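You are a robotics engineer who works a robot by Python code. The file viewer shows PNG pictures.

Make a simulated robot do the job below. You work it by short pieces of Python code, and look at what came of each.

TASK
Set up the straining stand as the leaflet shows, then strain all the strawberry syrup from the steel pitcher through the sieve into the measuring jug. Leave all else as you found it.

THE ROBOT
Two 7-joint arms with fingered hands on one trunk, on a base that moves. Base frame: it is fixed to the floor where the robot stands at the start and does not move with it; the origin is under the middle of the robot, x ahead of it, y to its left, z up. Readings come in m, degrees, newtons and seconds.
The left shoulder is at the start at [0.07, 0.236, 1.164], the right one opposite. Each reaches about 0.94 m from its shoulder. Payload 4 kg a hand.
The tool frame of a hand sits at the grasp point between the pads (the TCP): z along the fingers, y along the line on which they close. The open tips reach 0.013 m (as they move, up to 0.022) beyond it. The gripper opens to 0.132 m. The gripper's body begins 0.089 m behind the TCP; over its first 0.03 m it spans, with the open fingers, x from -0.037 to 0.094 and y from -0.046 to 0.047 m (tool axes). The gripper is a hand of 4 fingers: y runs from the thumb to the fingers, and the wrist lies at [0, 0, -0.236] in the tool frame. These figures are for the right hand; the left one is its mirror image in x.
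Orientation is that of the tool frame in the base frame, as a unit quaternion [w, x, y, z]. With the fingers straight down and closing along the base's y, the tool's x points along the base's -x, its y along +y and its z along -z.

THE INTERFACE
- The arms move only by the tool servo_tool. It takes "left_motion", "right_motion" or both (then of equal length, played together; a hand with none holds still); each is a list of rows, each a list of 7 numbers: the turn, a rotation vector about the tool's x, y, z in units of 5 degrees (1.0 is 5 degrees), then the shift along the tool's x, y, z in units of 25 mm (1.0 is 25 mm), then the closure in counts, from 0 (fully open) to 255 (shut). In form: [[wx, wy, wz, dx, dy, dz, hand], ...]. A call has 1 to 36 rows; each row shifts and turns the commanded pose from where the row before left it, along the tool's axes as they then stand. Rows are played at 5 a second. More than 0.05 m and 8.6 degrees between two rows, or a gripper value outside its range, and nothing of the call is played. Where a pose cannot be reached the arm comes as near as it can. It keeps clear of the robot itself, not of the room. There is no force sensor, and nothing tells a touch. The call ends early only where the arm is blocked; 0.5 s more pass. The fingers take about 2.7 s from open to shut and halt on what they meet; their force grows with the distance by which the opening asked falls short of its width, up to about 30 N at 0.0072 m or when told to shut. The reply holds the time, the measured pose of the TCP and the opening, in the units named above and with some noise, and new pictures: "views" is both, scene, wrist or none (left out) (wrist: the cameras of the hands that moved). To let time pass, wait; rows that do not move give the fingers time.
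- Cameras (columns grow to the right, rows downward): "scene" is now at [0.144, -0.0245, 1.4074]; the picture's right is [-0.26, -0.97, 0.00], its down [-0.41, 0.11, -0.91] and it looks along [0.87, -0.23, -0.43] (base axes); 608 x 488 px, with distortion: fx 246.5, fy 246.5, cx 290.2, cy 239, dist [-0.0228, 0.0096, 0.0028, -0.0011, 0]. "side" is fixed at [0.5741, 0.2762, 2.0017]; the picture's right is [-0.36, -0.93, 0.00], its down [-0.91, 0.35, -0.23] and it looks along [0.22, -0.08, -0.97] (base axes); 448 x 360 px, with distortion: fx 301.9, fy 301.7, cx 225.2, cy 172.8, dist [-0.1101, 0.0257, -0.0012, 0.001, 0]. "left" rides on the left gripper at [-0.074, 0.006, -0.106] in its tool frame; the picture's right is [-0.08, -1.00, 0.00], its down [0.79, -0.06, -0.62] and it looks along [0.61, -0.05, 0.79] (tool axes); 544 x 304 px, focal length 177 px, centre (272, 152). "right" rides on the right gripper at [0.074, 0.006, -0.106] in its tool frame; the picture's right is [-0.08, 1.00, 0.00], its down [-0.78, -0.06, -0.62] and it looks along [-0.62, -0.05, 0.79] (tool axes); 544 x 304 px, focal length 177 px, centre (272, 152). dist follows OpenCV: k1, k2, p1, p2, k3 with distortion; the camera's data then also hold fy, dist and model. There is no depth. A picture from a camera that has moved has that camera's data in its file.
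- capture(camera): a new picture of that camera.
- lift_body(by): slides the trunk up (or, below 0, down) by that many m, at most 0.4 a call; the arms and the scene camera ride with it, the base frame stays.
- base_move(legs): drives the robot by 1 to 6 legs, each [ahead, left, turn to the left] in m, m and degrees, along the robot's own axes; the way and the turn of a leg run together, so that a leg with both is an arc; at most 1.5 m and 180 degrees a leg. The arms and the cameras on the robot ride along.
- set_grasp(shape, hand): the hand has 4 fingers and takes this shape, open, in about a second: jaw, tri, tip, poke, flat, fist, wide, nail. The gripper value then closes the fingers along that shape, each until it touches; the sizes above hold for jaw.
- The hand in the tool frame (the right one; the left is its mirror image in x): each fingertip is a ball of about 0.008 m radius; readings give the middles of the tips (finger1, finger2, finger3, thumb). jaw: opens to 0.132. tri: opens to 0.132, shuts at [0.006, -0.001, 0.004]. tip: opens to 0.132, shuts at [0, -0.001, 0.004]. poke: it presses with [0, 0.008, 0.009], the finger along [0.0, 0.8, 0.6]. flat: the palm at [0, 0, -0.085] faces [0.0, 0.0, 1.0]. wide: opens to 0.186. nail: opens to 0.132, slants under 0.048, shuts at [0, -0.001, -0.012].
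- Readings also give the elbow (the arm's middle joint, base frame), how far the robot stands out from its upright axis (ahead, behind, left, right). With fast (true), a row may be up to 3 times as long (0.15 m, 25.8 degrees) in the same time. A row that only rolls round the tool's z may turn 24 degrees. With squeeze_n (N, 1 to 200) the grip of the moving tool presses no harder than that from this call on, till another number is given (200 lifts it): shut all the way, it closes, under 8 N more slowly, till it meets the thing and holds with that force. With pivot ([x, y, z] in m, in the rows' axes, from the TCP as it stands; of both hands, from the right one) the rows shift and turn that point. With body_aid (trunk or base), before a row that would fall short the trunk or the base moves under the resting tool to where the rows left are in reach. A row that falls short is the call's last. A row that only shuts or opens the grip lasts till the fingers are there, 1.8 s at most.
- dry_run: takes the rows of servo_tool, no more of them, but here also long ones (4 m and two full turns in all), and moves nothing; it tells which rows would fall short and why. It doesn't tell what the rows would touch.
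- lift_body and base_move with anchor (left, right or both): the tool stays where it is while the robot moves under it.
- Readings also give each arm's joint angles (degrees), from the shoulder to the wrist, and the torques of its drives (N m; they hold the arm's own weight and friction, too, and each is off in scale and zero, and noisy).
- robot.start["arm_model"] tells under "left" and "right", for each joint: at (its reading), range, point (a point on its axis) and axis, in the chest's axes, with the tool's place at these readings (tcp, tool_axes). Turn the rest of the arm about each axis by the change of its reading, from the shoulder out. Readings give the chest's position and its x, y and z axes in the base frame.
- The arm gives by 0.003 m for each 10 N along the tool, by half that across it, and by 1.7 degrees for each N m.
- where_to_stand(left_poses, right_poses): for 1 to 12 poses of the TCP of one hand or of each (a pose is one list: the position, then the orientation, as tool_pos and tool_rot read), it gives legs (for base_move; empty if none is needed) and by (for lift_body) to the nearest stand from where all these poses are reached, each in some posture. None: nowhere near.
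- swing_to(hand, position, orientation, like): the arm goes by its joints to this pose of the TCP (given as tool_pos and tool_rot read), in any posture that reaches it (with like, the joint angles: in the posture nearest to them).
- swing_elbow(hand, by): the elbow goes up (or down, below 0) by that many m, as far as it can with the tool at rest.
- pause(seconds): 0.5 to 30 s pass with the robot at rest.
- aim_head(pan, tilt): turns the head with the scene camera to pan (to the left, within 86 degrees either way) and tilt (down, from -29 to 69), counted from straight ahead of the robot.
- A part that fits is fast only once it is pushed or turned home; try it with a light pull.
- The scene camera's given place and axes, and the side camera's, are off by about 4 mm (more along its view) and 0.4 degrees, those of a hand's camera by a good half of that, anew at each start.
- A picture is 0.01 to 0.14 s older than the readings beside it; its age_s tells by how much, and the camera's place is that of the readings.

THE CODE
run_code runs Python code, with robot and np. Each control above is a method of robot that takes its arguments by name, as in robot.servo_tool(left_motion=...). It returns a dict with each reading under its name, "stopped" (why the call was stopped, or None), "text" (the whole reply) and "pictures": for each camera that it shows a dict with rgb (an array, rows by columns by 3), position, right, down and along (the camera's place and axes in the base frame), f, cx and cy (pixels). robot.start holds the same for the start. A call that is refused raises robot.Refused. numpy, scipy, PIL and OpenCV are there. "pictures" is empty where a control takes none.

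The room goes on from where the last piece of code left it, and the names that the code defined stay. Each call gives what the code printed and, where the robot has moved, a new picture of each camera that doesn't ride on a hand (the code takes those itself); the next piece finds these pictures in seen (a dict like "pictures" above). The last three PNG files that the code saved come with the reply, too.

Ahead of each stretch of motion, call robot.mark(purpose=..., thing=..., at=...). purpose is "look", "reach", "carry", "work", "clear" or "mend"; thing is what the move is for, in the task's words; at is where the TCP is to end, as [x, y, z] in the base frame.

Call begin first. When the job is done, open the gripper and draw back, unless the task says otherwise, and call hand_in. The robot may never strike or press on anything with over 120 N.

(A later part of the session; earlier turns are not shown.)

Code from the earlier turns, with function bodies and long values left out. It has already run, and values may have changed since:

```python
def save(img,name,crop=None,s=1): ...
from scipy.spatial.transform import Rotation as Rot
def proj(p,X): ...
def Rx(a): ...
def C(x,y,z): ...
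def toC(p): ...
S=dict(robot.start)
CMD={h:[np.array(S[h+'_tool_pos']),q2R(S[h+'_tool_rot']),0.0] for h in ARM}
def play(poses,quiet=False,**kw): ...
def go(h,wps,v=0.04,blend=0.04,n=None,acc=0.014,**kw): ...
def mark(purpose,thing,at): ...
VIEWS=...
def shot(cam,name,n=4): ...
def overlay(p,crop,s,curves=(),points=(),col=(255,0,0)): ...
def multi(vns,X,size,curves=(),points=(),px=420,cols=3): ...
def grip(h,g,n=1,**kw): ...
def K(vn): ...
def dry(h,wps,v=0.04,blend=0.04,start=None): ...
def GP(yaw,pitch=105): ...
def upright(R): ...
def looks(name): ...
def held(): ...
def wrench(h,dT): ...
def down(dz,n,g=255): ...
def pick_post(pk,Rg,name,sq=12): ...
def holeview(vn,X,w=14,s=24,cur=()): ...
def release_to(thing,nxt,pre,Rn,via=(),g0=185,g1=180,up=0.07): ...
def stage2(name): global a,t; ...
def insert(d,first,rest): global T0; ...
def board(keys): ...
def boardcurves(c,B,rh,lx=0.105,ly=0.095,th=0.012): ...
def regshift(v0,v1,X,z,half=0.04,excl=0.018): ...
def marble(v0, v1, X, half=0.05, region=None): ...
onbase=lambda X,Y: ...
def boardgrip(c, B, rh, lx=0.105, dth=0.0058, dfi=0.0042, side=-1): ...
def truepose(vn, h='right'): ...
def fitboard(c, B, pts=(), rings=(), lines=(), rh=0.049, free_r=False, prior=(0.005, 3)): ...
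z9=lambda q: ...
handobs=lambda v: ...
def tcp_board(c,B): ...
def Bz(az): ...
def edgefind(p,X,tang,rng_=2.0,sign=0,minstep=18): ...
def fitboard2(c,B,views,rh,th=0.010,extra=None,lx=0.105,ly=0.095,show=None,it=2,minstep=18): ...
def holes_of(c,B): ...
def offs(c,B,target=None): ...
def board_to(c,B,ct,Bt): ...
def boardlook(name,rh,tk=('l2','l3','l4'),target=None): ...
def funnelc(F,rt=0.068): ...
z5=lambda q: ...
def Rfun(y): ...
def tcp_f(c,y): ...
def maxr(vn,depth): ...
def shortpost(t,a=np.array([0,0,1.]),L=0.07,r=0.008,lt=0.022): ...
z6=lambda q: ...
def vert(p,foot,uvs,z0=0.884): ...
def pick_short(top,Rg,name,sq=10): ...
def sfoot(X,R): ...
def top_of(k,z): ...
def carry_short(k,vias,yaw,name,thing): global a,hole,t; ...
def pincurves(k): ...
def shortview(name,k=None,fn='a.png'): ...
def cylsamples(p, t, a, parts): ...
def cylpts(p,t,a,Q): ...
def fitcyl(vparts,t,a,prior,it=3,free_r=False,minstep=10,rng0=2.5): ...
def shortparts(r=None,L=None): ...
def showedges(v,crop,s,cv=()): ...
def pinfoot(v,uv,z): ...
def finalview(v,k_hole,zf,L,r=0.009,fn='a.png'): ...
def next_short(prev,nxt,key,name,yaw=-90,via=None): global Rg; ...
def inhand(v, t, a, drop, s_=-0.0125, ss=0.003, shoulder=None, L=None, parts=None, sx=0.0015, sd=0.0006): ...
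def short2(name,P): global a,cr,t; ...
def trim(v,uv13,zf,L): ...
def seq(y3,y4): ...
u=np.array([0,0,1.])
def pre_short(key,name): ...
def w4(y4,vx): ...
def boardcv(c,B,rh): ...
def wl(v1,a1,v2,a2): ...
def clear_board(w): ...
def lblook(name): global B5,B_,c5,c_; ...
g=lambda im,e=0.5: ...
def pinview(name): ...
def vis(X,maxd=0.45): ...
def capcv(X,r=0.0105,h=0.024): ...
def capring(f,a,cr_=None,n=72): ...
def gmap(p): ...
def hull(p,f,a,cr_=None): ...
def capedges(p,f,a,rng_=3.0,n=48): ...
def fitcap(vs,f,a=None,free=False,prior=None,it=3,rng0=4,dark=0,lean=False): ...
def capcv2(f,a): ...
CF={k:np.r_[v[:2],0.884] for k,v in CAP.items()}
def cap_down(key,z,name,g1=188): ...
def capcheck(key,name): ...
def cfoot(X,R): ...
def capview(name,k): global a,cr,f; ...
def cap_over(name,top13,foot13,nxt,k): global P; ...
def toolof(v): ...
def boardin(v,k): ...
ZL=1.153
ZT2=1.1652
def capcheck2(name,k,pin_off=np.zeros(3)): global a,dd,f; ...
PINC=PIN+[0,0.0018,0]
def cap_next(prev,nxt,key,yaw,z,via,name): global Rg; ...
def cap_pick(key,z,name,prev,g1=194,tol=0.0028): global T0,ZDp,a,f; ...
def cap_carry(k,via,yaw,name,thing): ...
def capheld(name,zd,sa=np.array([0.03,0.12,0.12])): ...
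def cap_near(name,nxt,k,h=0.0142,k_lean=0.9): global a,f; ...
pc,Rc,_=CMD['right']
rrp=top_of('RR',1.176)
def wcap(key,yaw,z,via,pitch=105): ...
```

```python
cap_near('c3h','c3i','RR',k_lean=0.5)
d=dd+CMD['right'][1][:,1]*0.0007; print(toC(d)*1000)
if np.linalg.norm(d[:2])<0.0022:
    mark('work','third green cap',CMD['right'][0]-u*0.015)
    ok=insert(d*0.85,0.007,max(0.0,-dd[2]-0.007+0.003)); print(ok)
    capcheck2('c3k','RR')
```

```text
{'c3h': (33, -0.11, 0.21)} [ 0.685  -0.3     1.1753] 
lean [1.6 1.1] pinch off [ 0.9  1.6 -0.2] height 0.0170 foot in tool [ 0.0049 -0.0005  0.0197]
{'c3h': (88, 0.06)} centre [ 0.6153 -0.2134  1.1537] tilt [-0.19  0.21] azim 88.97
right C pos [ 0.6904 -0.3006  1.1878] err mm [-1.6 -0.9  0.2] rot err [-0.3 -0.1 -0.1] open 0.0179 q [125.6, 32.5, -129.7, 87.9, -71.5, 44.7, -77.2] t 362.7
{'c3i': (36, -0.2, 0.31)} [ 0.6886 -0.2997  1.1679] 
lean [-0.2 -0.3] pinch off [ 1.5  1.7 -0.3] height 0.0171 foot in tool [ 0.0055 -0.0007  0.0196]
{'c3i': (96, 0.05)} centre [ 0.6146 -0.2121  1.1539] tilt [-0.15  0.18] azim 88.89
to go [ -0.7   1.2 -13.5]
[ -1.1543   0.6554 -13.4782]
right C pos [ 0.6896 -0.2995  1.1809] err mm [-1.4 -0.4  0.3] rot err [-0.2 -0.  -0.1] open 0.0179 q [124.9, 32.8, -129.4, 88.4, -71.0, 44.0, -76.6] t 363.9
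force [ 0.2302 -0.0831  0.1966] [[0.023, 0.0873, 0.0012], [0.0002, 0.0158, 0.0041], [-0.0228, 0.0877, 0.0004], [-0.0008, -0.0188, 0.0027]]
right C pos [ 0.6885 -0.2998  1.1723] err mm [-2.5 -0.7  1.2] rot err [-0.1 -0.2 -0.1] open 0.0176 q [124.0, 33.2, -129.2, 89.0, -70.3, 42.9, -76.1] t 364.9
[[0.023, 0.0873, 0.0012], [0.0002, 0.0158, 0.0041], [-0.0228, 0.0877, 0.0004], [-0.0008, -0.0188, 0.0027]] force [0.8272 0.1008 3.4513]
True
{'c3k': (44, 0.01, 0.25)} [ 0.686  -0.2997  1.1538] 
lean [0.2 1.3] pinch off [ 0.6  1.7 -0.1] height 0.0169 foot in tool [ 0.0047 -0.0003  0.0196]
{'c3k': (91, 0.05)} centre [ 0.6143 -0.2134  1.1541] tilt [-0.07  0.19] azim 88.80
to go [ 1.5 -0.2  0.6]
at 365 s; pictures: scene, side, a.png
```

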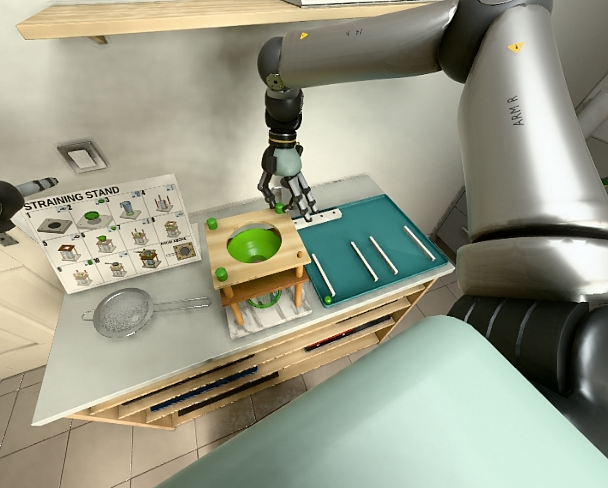

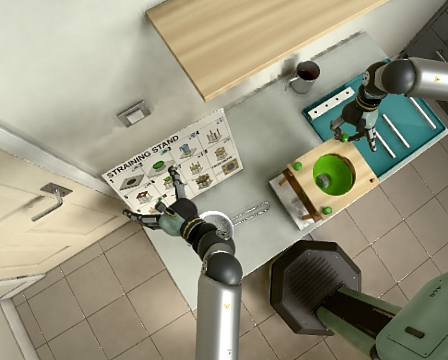

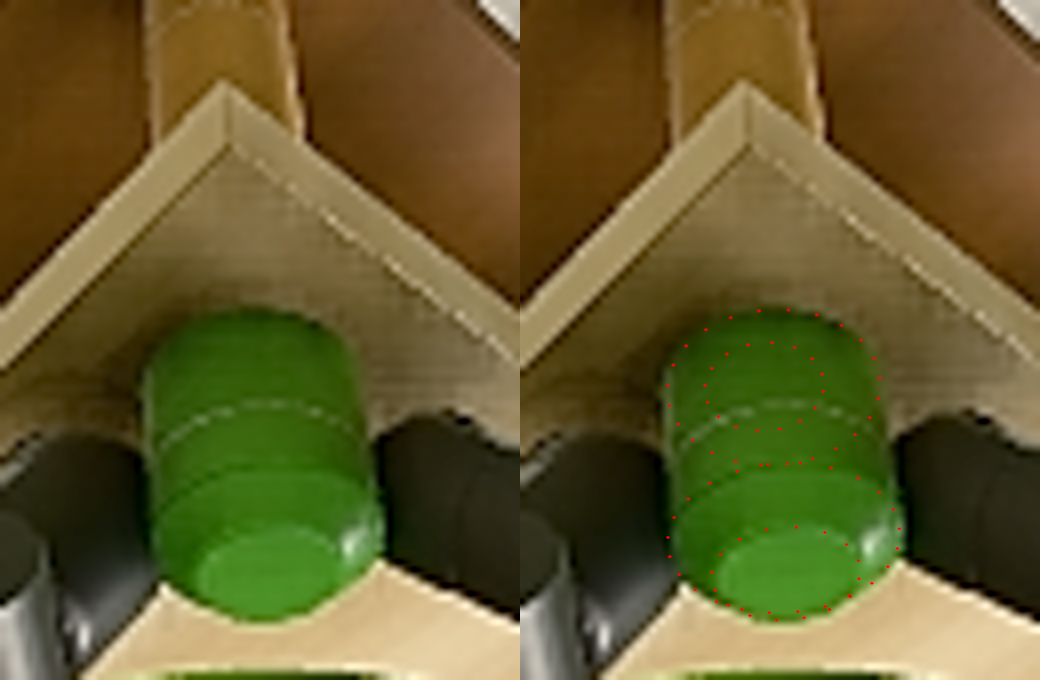

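```python
down(0.0012,1)
pc,Rc,_=CMD['right']; Rg=GP(-90)@Rx(-5); pk=np.r_[CF['c2'][:2],0.9038]-Rg@PINC
print('finger/thumb z',[(pk+Rg@np.array(x))[2].round(4) for x in([0,0.016,0.0048],[0,-0.018,0.0032])])
w=[(pc+u*0.045,Rc,185),(C(0.64,-0.41,1.21),GP(-60),185),(C(0.57,-0.43,1.09),GP(-82)@Rx(-3),188),(pk+C(0.0,-0.008,0.09),Rg,190),(pk+u*0.04,Rg,192)]
frp=top_of('FR',1.176)
if dry('right',w+[(pk,Rg)],blend=0.035) and dry('right',w+[(pk,Rg),(pk+u*0.06,Rg),(C(0.56,-0.42,1.10),Rg),(C(0.56,-0.39,1.215),Rg),(frp+u*0.04,Rg),(frp,Rg)],blend=0.035):
    mark('clear','third green cap',pc+u*0.045); grip('right',185,1)
    mark('reach','fourth green cap',pk); go('right',w,blend=0.035)
    looks('c2p'); f0,_=fitcap(['c2p'],CF['c2']); print('was',toC(CF['c2'])); CF['c2']=f0
    print('picture pose - command',toC(toolof('c2p')[0]-CMD['right'][0])*1000)
    save(g(overlay(K('c2p'),(190,30,350,160),6,capcv2(f0,u)),0.8),'a.png')
```

```text
right C pos [ 0.6884 -0.2985  1.1721] err mm [-2.7  0.5  2.2] rot err [ 0.  -0.3 -0.2] open 0.0175 q [123.9, 33.2, -129.2, 88.8, -70.2, 42.9, -76.2] t 365.3
[[0.023, 0.0873, 0.0012], [0.0002, 0.0158, 0.0041], [-0.0228, 0.0877, 0.0004], [0.0, -0.0179, 0.003]] force [ 0.8222 -0.5986  6.8658]
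finger/thumb z [np.float64(0.9051), np.float64(0.9021)]
17 rows: every row is in reach
28 rows: every row is in reach
open 0.037 [[0.0228, 0.1028, -0.0118], [0.0008, 0.0254, 0.0055], [-0.0232, 0.1027, -0.0128], [-0.0005, -0.0304, 0.0042]] t 367.0
right C pos [ 0.5216 -0.3933  0.9482] err mm [-4.1 -0.1  0.6] rot err [-0.1  0.  -0.1] open 0.0323 q [96.8, 69.6, -125.1, 118.9, -55.9, 3.9, -37.7] t 371.3
{'c2p': (35, 0.01, 0.21)} [ 0.5245 -0.3919  0.8841] 
was [ 0.5249 -0.3921  0.8844]
picture pose - command [-3.066   1.0234  0.8294]
at 371 s; pictures: scene, side, a.png
```

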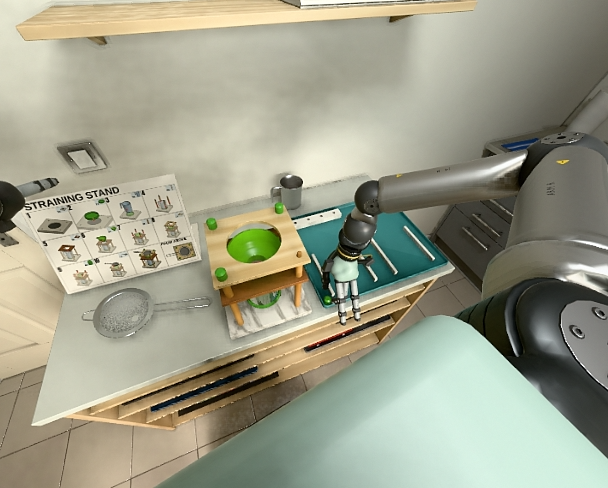

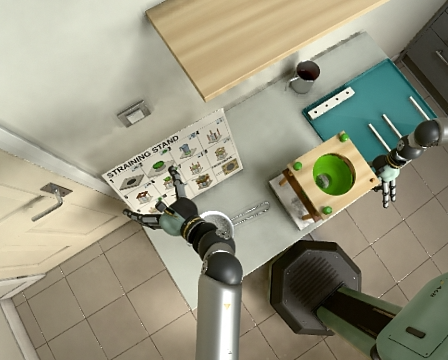

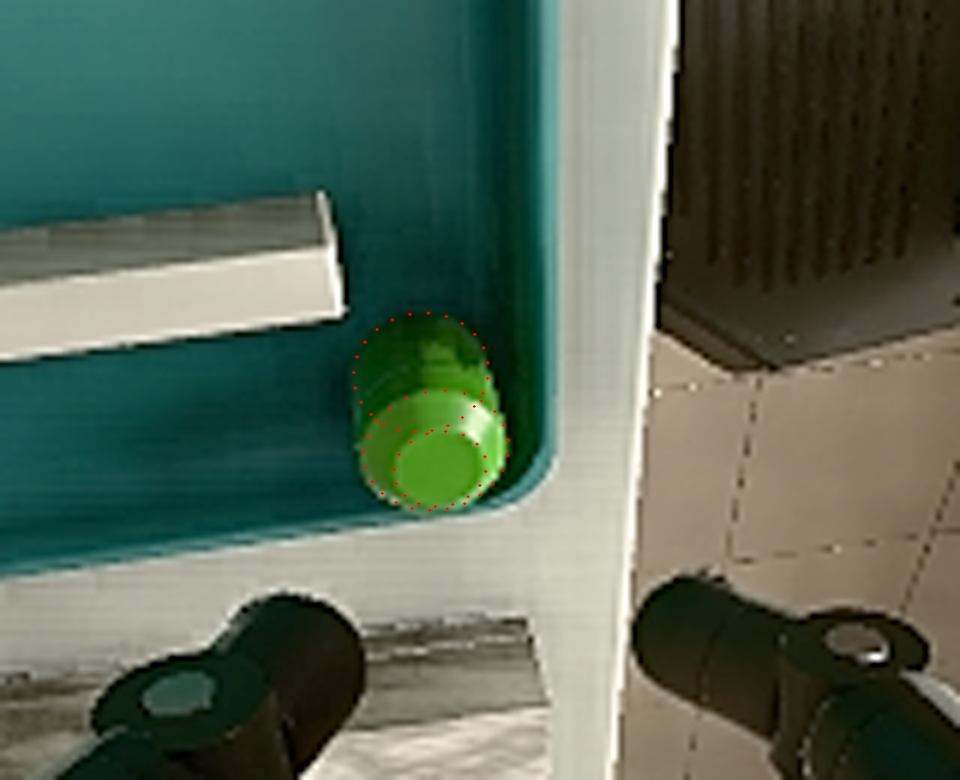

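```python
pt,Rt=toolof('c2p'); e=(pt-CMD['right'][0])*[1,1,0]; tg=np.r_[CF['c2'][:2],0.9037]-Rg@PINC-0.8*e+C(0.0012,0,0)
T0=np.array(S['right_joint torques'])
go('right',[(tg+u*0.02,Rg,196),(tg,Rg,197)],v=0.014,acc=0.005)
shot('right','c2a',3); f0,_=fitcap(['c2a'],CF['c2']); pt,Rt=toolof('c2a'); pn=pt+Rt@PINC; o=Rt.T@(np.r_[f0[:2],pn[2]]-pn); F=wrench('right',np.array(S['right_joint torques'])-T0)
print('off',np.round(o*1000,1),'pinch z %.4f'%pn[2],'force',F,np.round(toC(pt+np.array(S['right_fingertips'])@Rt.T),4)[[1,3]])
save(g(overlay(K('c2a'),(205,70,345,190),6,capcv2(f0,u)),0.7),'b.png')
```

```text
right C pos [ 0.5271 -0.3935  0.9087] err mm [-1.9  0.2  1.2] rot err [-0.1  0.  -0.1] open 0.0302 q [90.9, 66.5, -125.9, 113.9, -50.5, 2.4, -40.4] t 372.8
{'c2a': (42, -0.08, 0.27)} [ 0.5239 -0.3903  0.8838] 
off [-0.9  1.1  0.4] pinch z 0.9050 force [-0.565   0.7731 -1.8424] [[ 0.5023 -0.3914  0.9074]
 [ 0.5504 -0.3898  0.9018]]
at 373 s; pictures: scene, side, b.png
```

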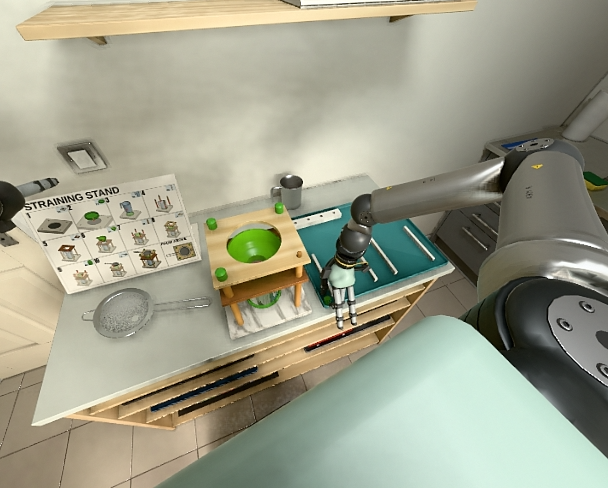

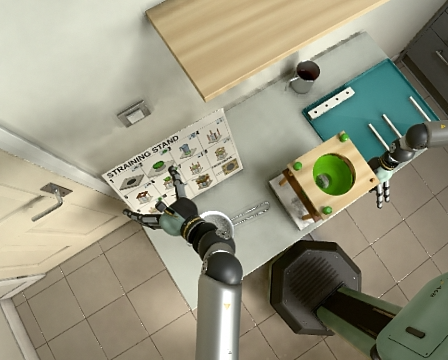

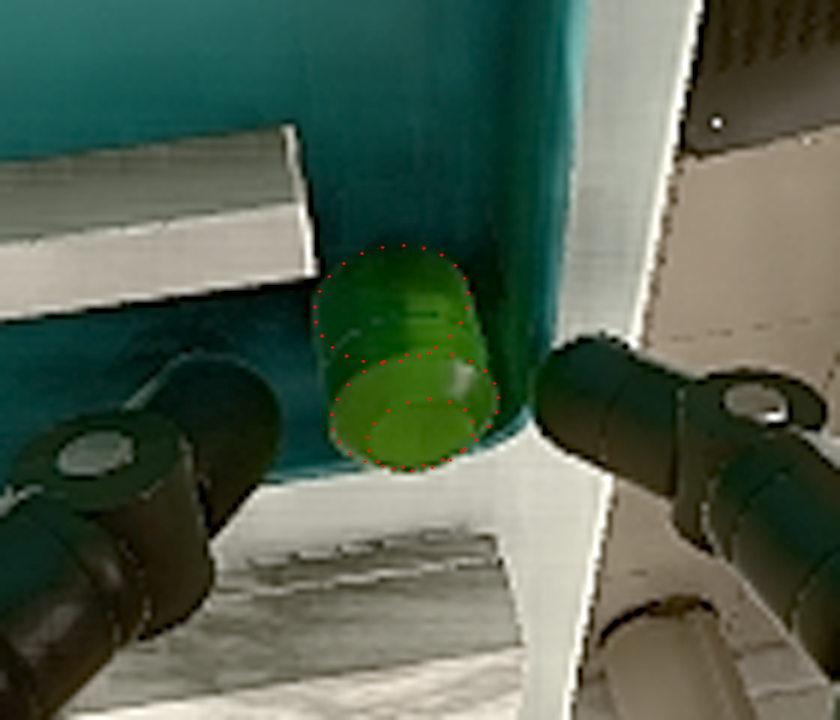

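```python
pc,Rc,_=CMD['right']; play({'right':[(pc+C(0,0.0005,-0.0016),Rc,197)]},quiet=True)
grip('right',255,1,squeeze_n=8); shot('right','c2b',3)
pt,Rt=toolof('c2b'); ZDp=(pt[2]+S['right_tool_pos'][2])/2-0.884; f,a=capheld('c2b',ZDp)
print('force',wrench('right',np.array(S['right_joint torques'])-T0),np.round(toC(pt+np.array(S['right_fingertips'])@Rt.T),4)[[1,3]])
save(np.hstack([g(overlay(K('c2b'),(230,85,320,170),7),0.7),g(overlay(K('c2b'),(230,85,320,170),7,capcv2(f,a)),0.7)]),'b.png')
```

```text
open 0.0188 [[0.0227, 0.094, -0.0047], [0.0002, 0.0225, 0.0052], [-0.0234, 0.0962, -0.0052], [0.0002, -0.0128, 0.0028]] t 375.0
{'c2b': (43, -0.31, 0.33)} [ 0.5201 -0.3905  0.8844] 
lean [-2.1 -1.2] pinch off [0.6 1.5 0.1] height 0.0197 foot in tool [0.0056 0.0029 0.0229]
force [-0.3754  1.1977 -1.298 ] [[ 0.5032 -0.3906  0.9053]
 [ 0.5385 -0.39    0.9028]]
at 375 s; pictures: scene, side, b.png
```

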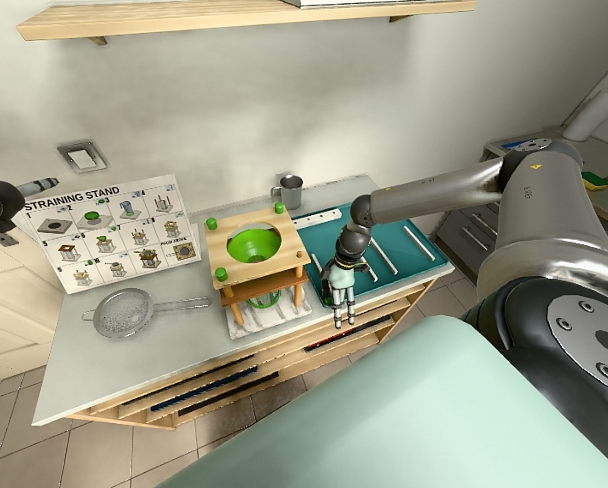

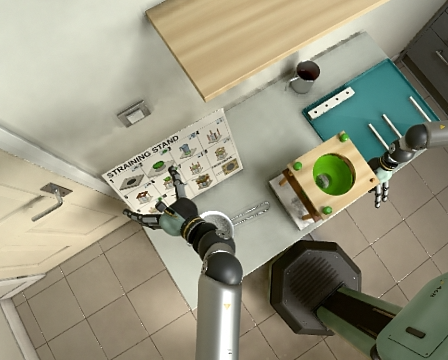

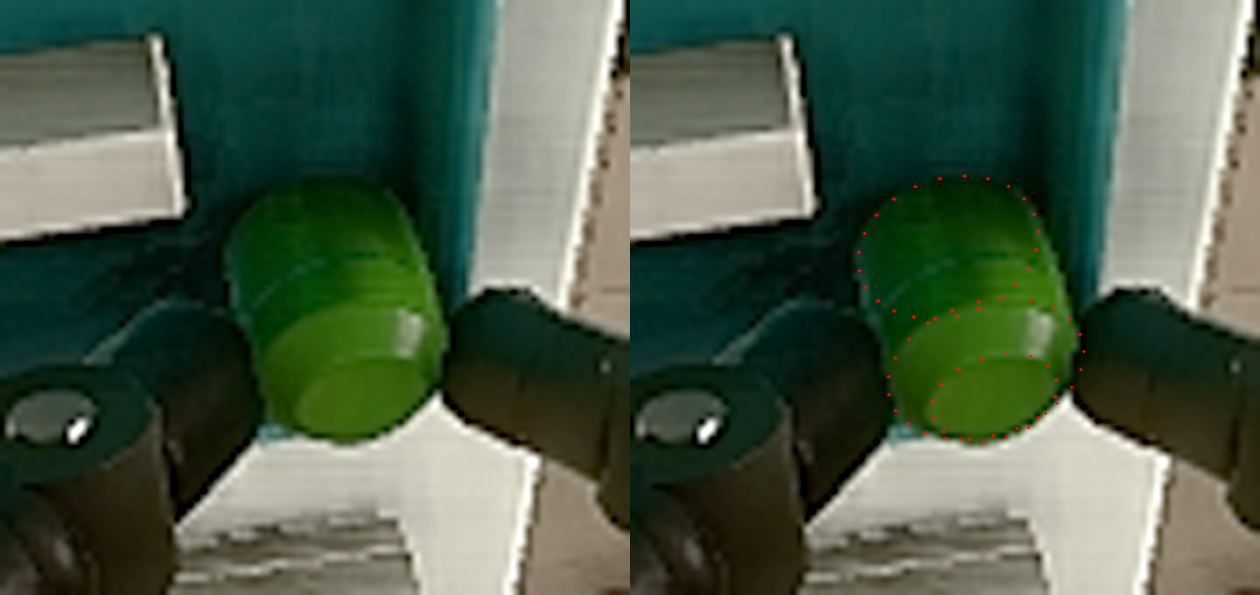

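```python
pc,Rc,_=CMD['right']; mark('carry','fourth green cap',top_of('FR',1.176))
go('right',[(pc+u*0.03,Rc)],v=0.008,acc=0.003); print(S['right_fingertips'])
shot('right','c2c',3); f,a=capheld('c2c',ZDp)
save(np.hstack([g(overlay(K('c2c'),(230,85,320,170),7),0.7),g(overlay(K('c2c'),(230,85,320,170),7,capcv2(f,a)),0.7)]),'b.png')
```

```text
right C pos [ 0.5268 -0.3935  0.9353] err mm [-2.2 -0.3 -0.6] rot err [ 0.1 -0.1 -0.2] open 0.0181 q [94.0, 68.7, -124.2, 117.1, -54.6, 3.3, -38.8] t 376.6
[[0.023, 0.0771, 0.0042], [-0.0006, 0.021, 0.0048], [-0.0233, 0.0787, 0.0031], [0.0002, -0.0128, 0.0028]]
{'c2c': (45, -0.09, 0.33)} [ 0.52   -0.3927  0.913 ] 
lean [-1.7  0.9] pinch off [ 1.7  1.8 -0.2] height 0.0196 foot in tool [0.0069 0.0028 0.0222]
at 377 s; pictures: scene, side, b.png
```

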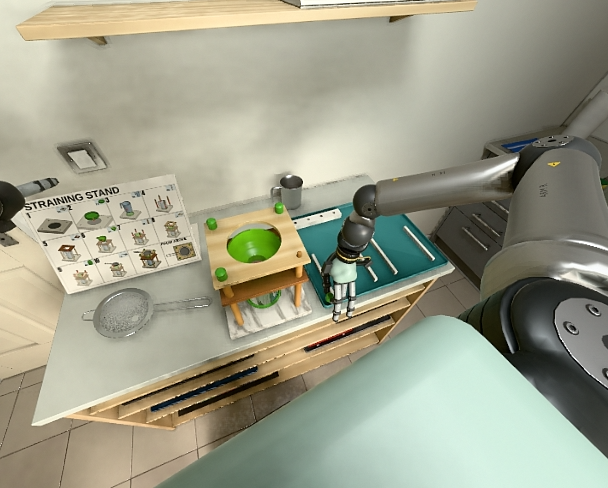

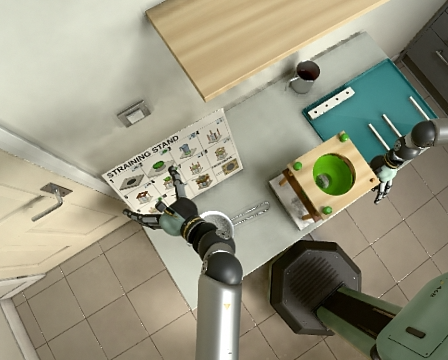

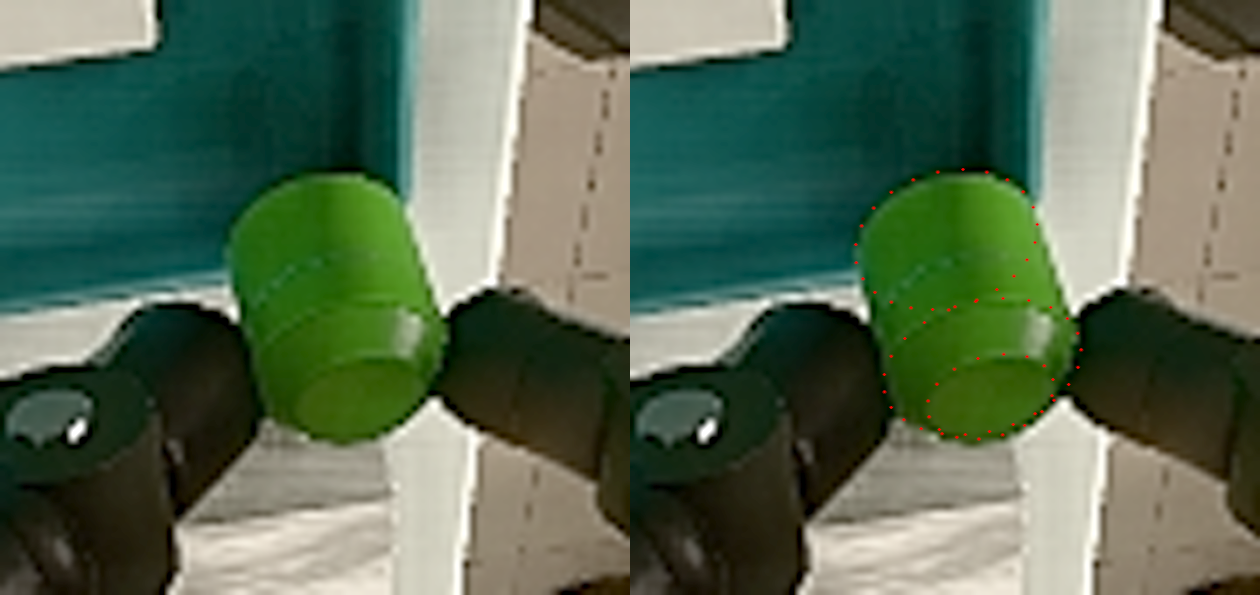

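```python
pc,Rc,_=CMD['right']; Rb=Rot.from_matrix([upright(Rc),upright(Rc),Rc]).mean().as_matrix()
w=[(C(0.555,-0.41,1.08),Rc),(C(0.555,-0.385,1.218),Rb),cfoot(top_of('FR',ZT2+0.032)+C(0.002,0,0),Rb),cfoot(top_of('FR',ZT2+0.009)+C(0.002,0,0),Rb)]
if dry('right',w+[cfoot(top_of('FR',ZL-0.004),Rb)]):
    go('right',w,v=0.033,acc=0.007,blend=0.04); print(S['right_fingertips']); capcheck2('c2h','FR')
```

```text
15 rows: every row is in reach
right C pos [ 0.5459 -0.2958  1.197 ] err mm [-0.6  0.2  0.3] rot err [0.1 0.2 0.1] open 0.0179 q [131.8, 56.5, -118.7, 125.8, -68.4, 34.6, -11.1] t 380.5
[[0.023, 0.0771, 0.0042], [-0.0006, 0.021, 0.0048], [-0.0233, 0.0787, 0.0031], [0.0002, -0.0128, 0.0028]]
{'c2h': (47, -0.11, 0.19)} [ 0.539  -0.2952  1.1756] 
lean [ 1.2 -1.2] pinch off [ 1.1  1.8 -0. ] height 0.0198 foot in tool [0.0059 0.0032 0.0227]
{'c2h': (82, 0.1)} centre [ 0.6162 -0.2126  1.1535] tilt [-0.12  0.16] azim 88.81
to go [  0.5  -0.8 -22.1]
at 381 s; pictures: scene, side, a.png
```

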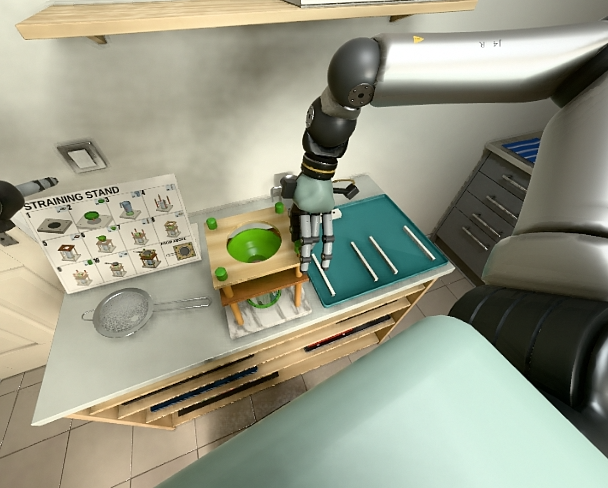

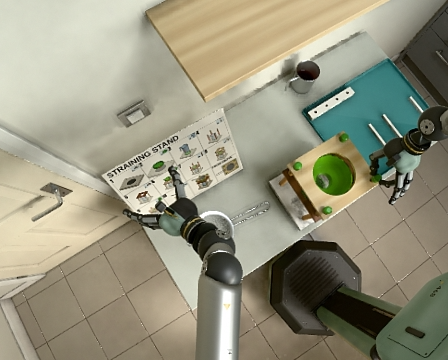

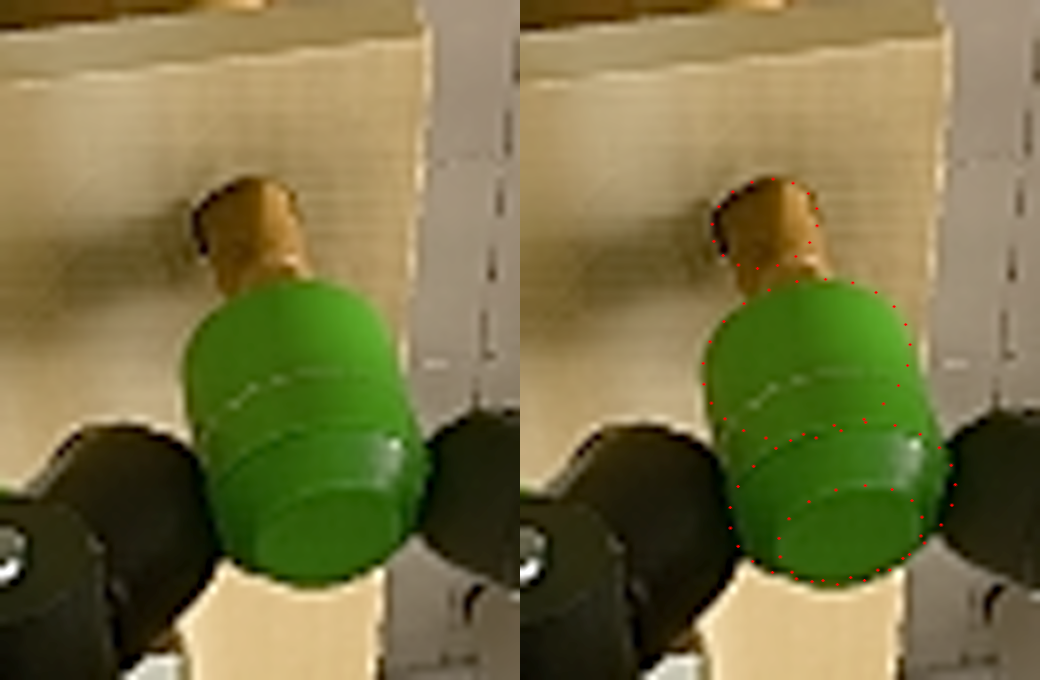

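```python
cap_near('c2h','c2i','FR',k_lean=0.4)
d=dd+C(-0.0004,-0.0006,0); print(toC(d)*1000)
if np.linalg.norm(d[:2])<0.0025:
    mark('work','fourth green cap',CMD['right'][0]-u*0.015)
    ok=insert(d*0.85,0.007,max(0.0,-dd[2]-0.007+0.0038)); print(ok)
    capcheck2('c2k','FR')
```

```text
{'c2h': (47, -0.11, 0.19)} [ 0.539  -0.2952  1.1756] 
lean [ 1.2 -1.2] pinch off [ 1.1  1.8 -0. ] height 0.0198 foot in tool [0.0059 0.0032 0.0227]
{'c2h': (82, 0.1)} centre [ 0.6162 -0.2126  1.1535] tilt [-0.12  0.16] azim 88.81
right C pos [ 0.5452 -0.2956  1.1877] err mm [-1.5  1.  -1.2] rot err [ 0.  -0.2  0.1] open 0.0179 q [130.9, 56.6, -118.8, 126.8, -67.8, 32.6, -10.6] t 381.6
{'c2i': (47, -0.12, 0.2)} [ 0.5384 -0.2953  1.1665] 
lean [ 0.1 -0.8] pinch off [ 1.3  1.8 -0.1] height 0.0198 foot in tool [0.0061 0.0031 0.0227]
{'c2i': (80, 0.14)} centre [ 0.6156 -0.2124  1.1534] tilt [-0.11  0.1 ] azim 88.92
to go [  0.7  -0.7 -13.2]
[  0.2769  -1.2587 -13.1737]
right C pos [ 0.544  -0.2961  1.1821] err mm [-3.   1.5  0.2] rot err [ 0.1 -0.3  0.1] open 0.0179 q [130.2, 57.0, -119.1, 127.2, -67.5, 31.6, -10.8] t 382.9
force [ 0.3794 -0.048   0.8929] [[0.023, 0.0771, 0.0042], [-0.0006, 0.021, 0.0048], [-0.0233, 0.0787, 0.0031], [0.0002, -0.0128, 0.0028]]
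right C pos [ 0.5447 -0.2955  1.175 ] err mm [-2.3  2.2  3. ] rot err [ 0.2 -0.3  0.1] open 0.0181 q [129.0, 57.1, -119.3, 127.2, -66.9, 30.3, -11.0] t 383.8
[[0.023, 0.0771, 0.0042], [-0.0006, 0.021, 0.0048], [-0.0233, 0.0787, 0.0031], [0.0001, -0.0115, 0.0033]] force [1.3225 0.0906 7.7029]
True
{'c2k': (46, 0.0, 0.2)} [ 0.5367 -0.2946  1.1522] 
lean [-0.2 -0. ] pinch off [0.2 1.6 0.2] height 0.0194 foot in tool [0.0051 0.0035 0.0227]
{'c2k': (74, 0.11)} centre [ 0.6148 -0.212   1.153 ] tilt [-0.03  0.05] azim 88.72
to go [ 1.2 -0.7  0.9]
at 384 s; pictures: scene, side, a.png
```

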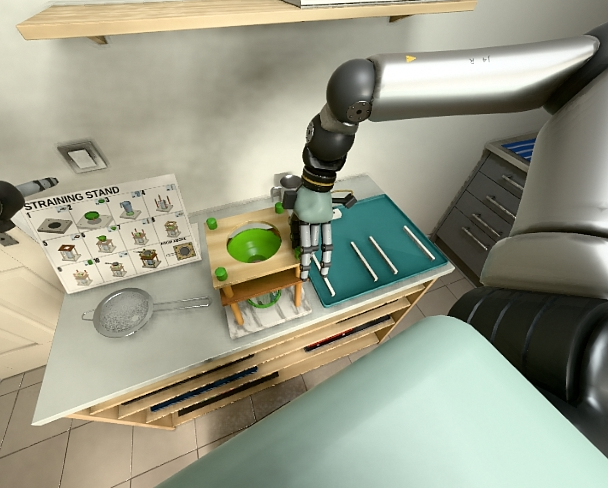

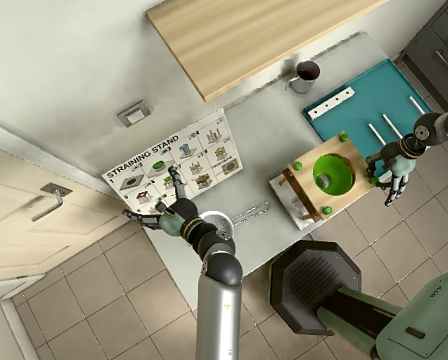

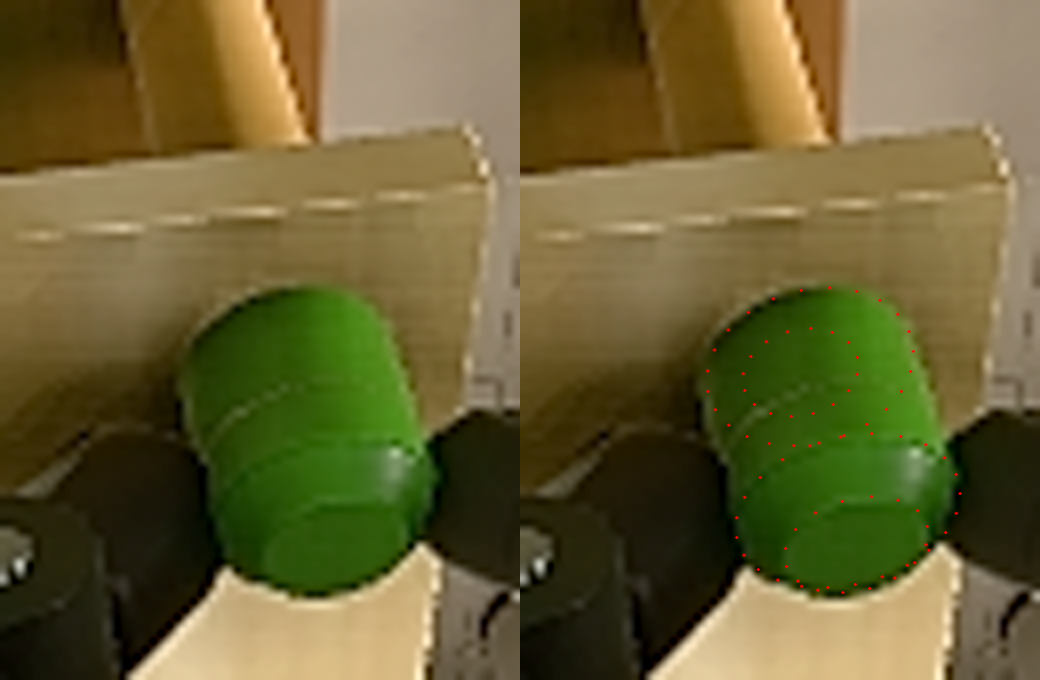

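```python
shot('scene','sv2',8); shot('side','sv1',8); shot('left','svl',4)
save(g(overlay(K('sv2'),(70,275,220,350),9),0.9),'a.png'); save(g(overlay(K('sv1'),(180,185,280,250),12),0.9),'b.png')
def vis2(X,maxd=0.6,cams=('right','left')):
    o=[]
    for vn,(cam,_) in VIEWS.items():
        if cam not in cams: continue
        p=K(vn); d=(X-p['position']); dep=d@p['along']
        if dep<0.03: continue
        uv=proj(p,X)[0]
        if 15<uv[0]<530 and 10<uv[1]<240 and np.linalg.norm(d)<maxd: o.append((round(float(np.linalg.norm(d)),3),vn,uv.round().astype(int).tolist()))
    return sorted(o)
print(vis2(C(0.665,0.08,0.91))[:30]); print(vis2(C(0.993,-0.449,0.95))[:30])
save(K('svl')['rgb'],'c.png',s=2)
```

```text
[(0.383, 'r28', [320, 144]), (0.384, 'r25', [321, 143]), (0.384, 'r27', [320, 143]), (0.386, 'r23', [318, 142]), (0.386, 'r24', [319, 141]), (0.389, 'r26', [318, 140]), (0.389, 'r63', [396, 16]), (0.393, 'r22', [318, 137]), (0.401, 'r19', [312, 133]), (0.401, 'r20', [312, 133]), (0.402, 'r21', [315, 134]), (0.403, 'r56', [516, 135]), (0.404, 'r37', [214, 161]), (0.407, 'r18', [302, 128]), (0.407, 'r62', [388, 13]), (0.408, 'r6', [362, 186]), (0.416, 'r61', [384, 19]), (0.418, 'r36', [216, 155]), (0.419, 'r12', [174, 86]), (0.423, 'r35', [215, 146]), (0.426, 'r54', [488, 115]), (0.431, 'r29', [311, 120]), (0.433, 'r11', [180, 96]), (0.455, 'r68', [232, 133]), (0.456, 'r67', [233, 131]), (0.468, 'c1l', [282, 112]), (0.469, 'c1k', [282, 113]), (0.472, 'r66', [234, 126]), (0.479, 'r65', [236, 126]), (0.48, 'c1j', [282, 109])]
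[(0.286, 'r16', [182, 127]), (0.29, 'r15', [187, 124]), (0.298, 'p2b', [216, 142]), (0.299, 'p2a', [217, 142]), (0.314, 'r17', [191, 109]), (0.319, 'r8', [467, 168]), (0.32, 'p3a', [245, 154]), (0.32, 'p3b', [245, 154]), (0.338, 'r14', [201, 94]), (0.346, 'p4a', [269, 163]), (0.346, 'p4b', [269, 163]), (0.346, 'r30', [222, 114]), (0.365, 'r34', [245, 128]), (0.386, 'r38', [266, 138]), (0.498, 'r7', [16, 160]), (0.565, 'r13', [493, 68]), (0.568, 'r63', [120, 160]), (0.58, 'r62', [124, 154]), (0.59, 'r61', [128, 152])]
at 384 s; pictures: a.png, b.png, c.png
```

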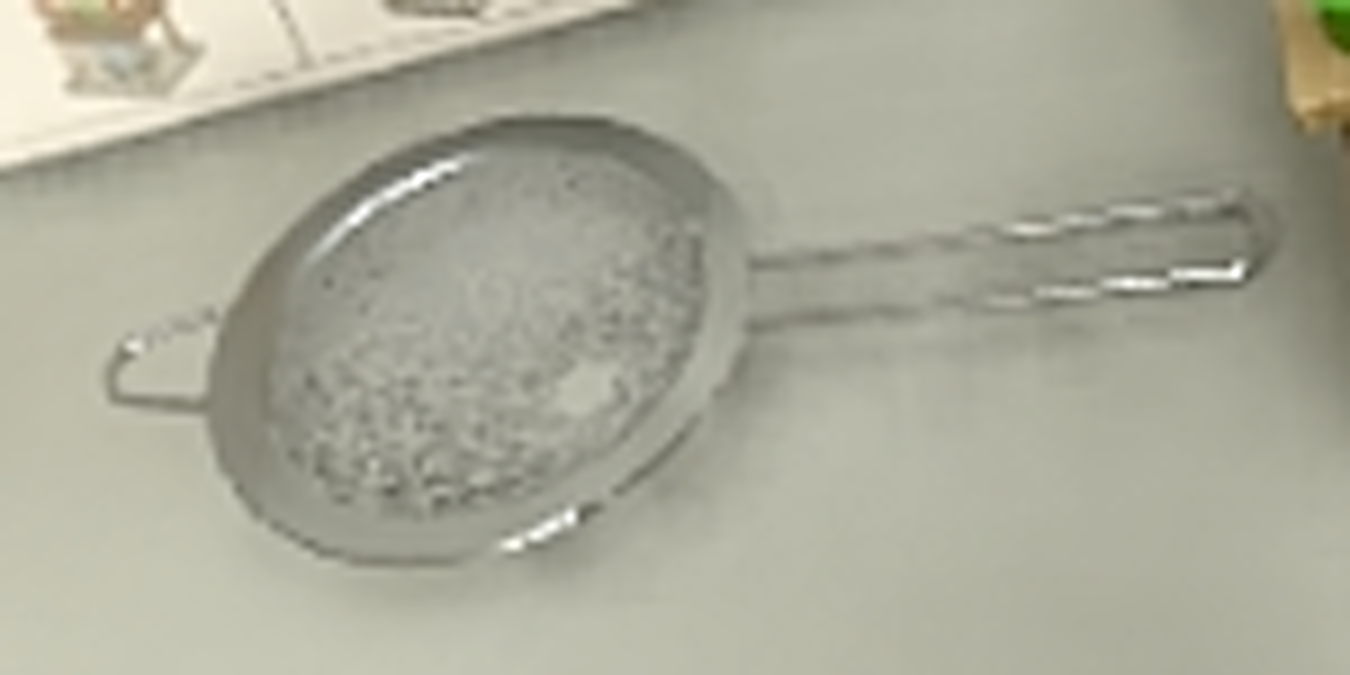

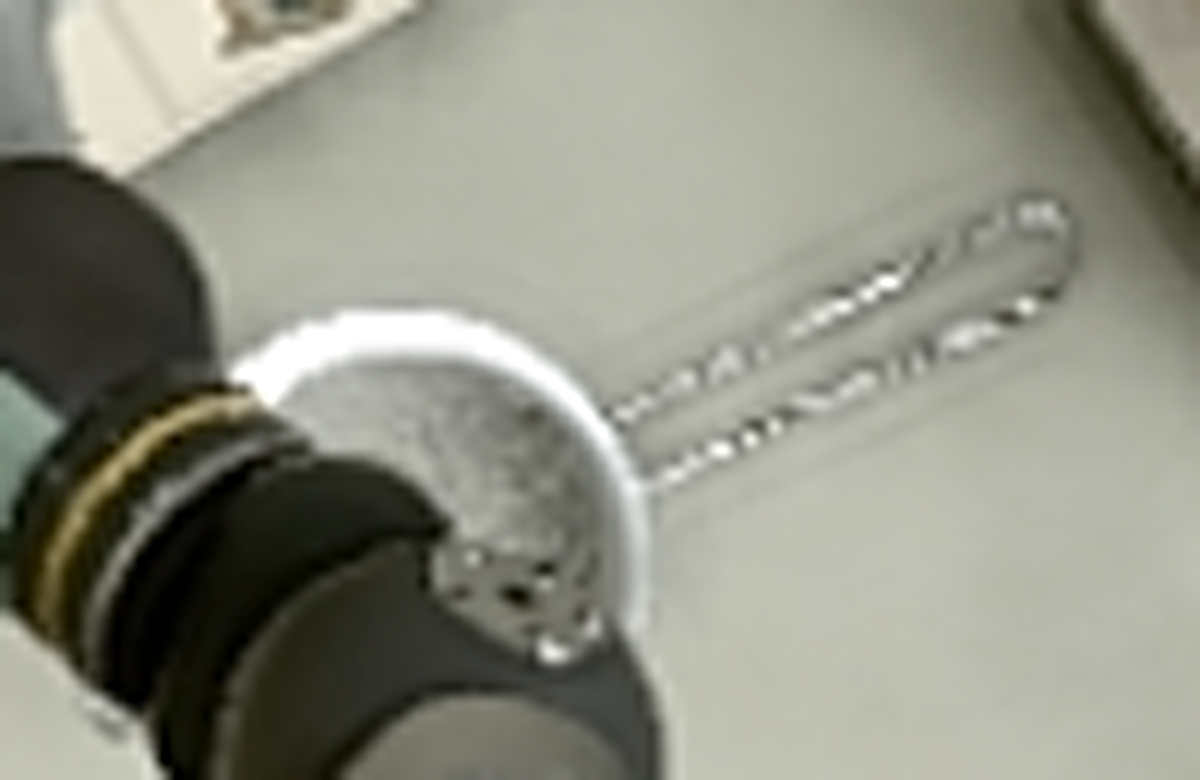

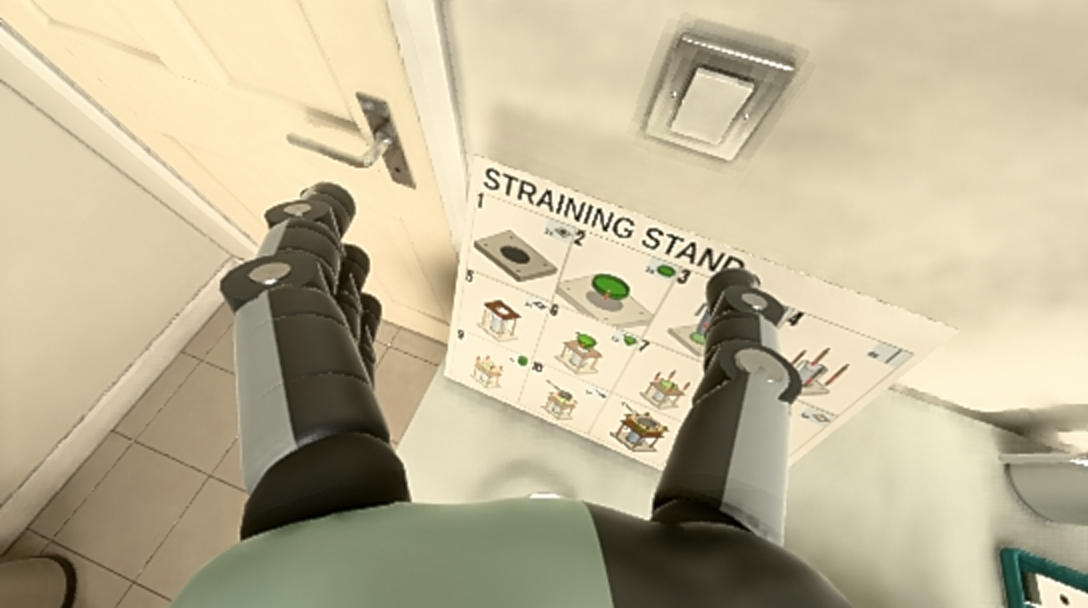

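```python
save(g(multi(['r28','r6','r12','r37','r68','r56'],C(0.67,0.11,0.91),0.17,px=480),0.9),'a.png')
save(g(multi(['r16','p2a','r8','p3a','p4a','r38'],C(0.993,-0.44,0.945),0.10,px=480),0.9),'b.png')
save(g(multi(['sv1','sv2','sd0','sc0','r63','s4h'],C(0.993,-0.44,0.945),0.10,px=480),0.9),'c.png')
```

```text
at 384 s; pictures: a.png, b.png, c.png
```

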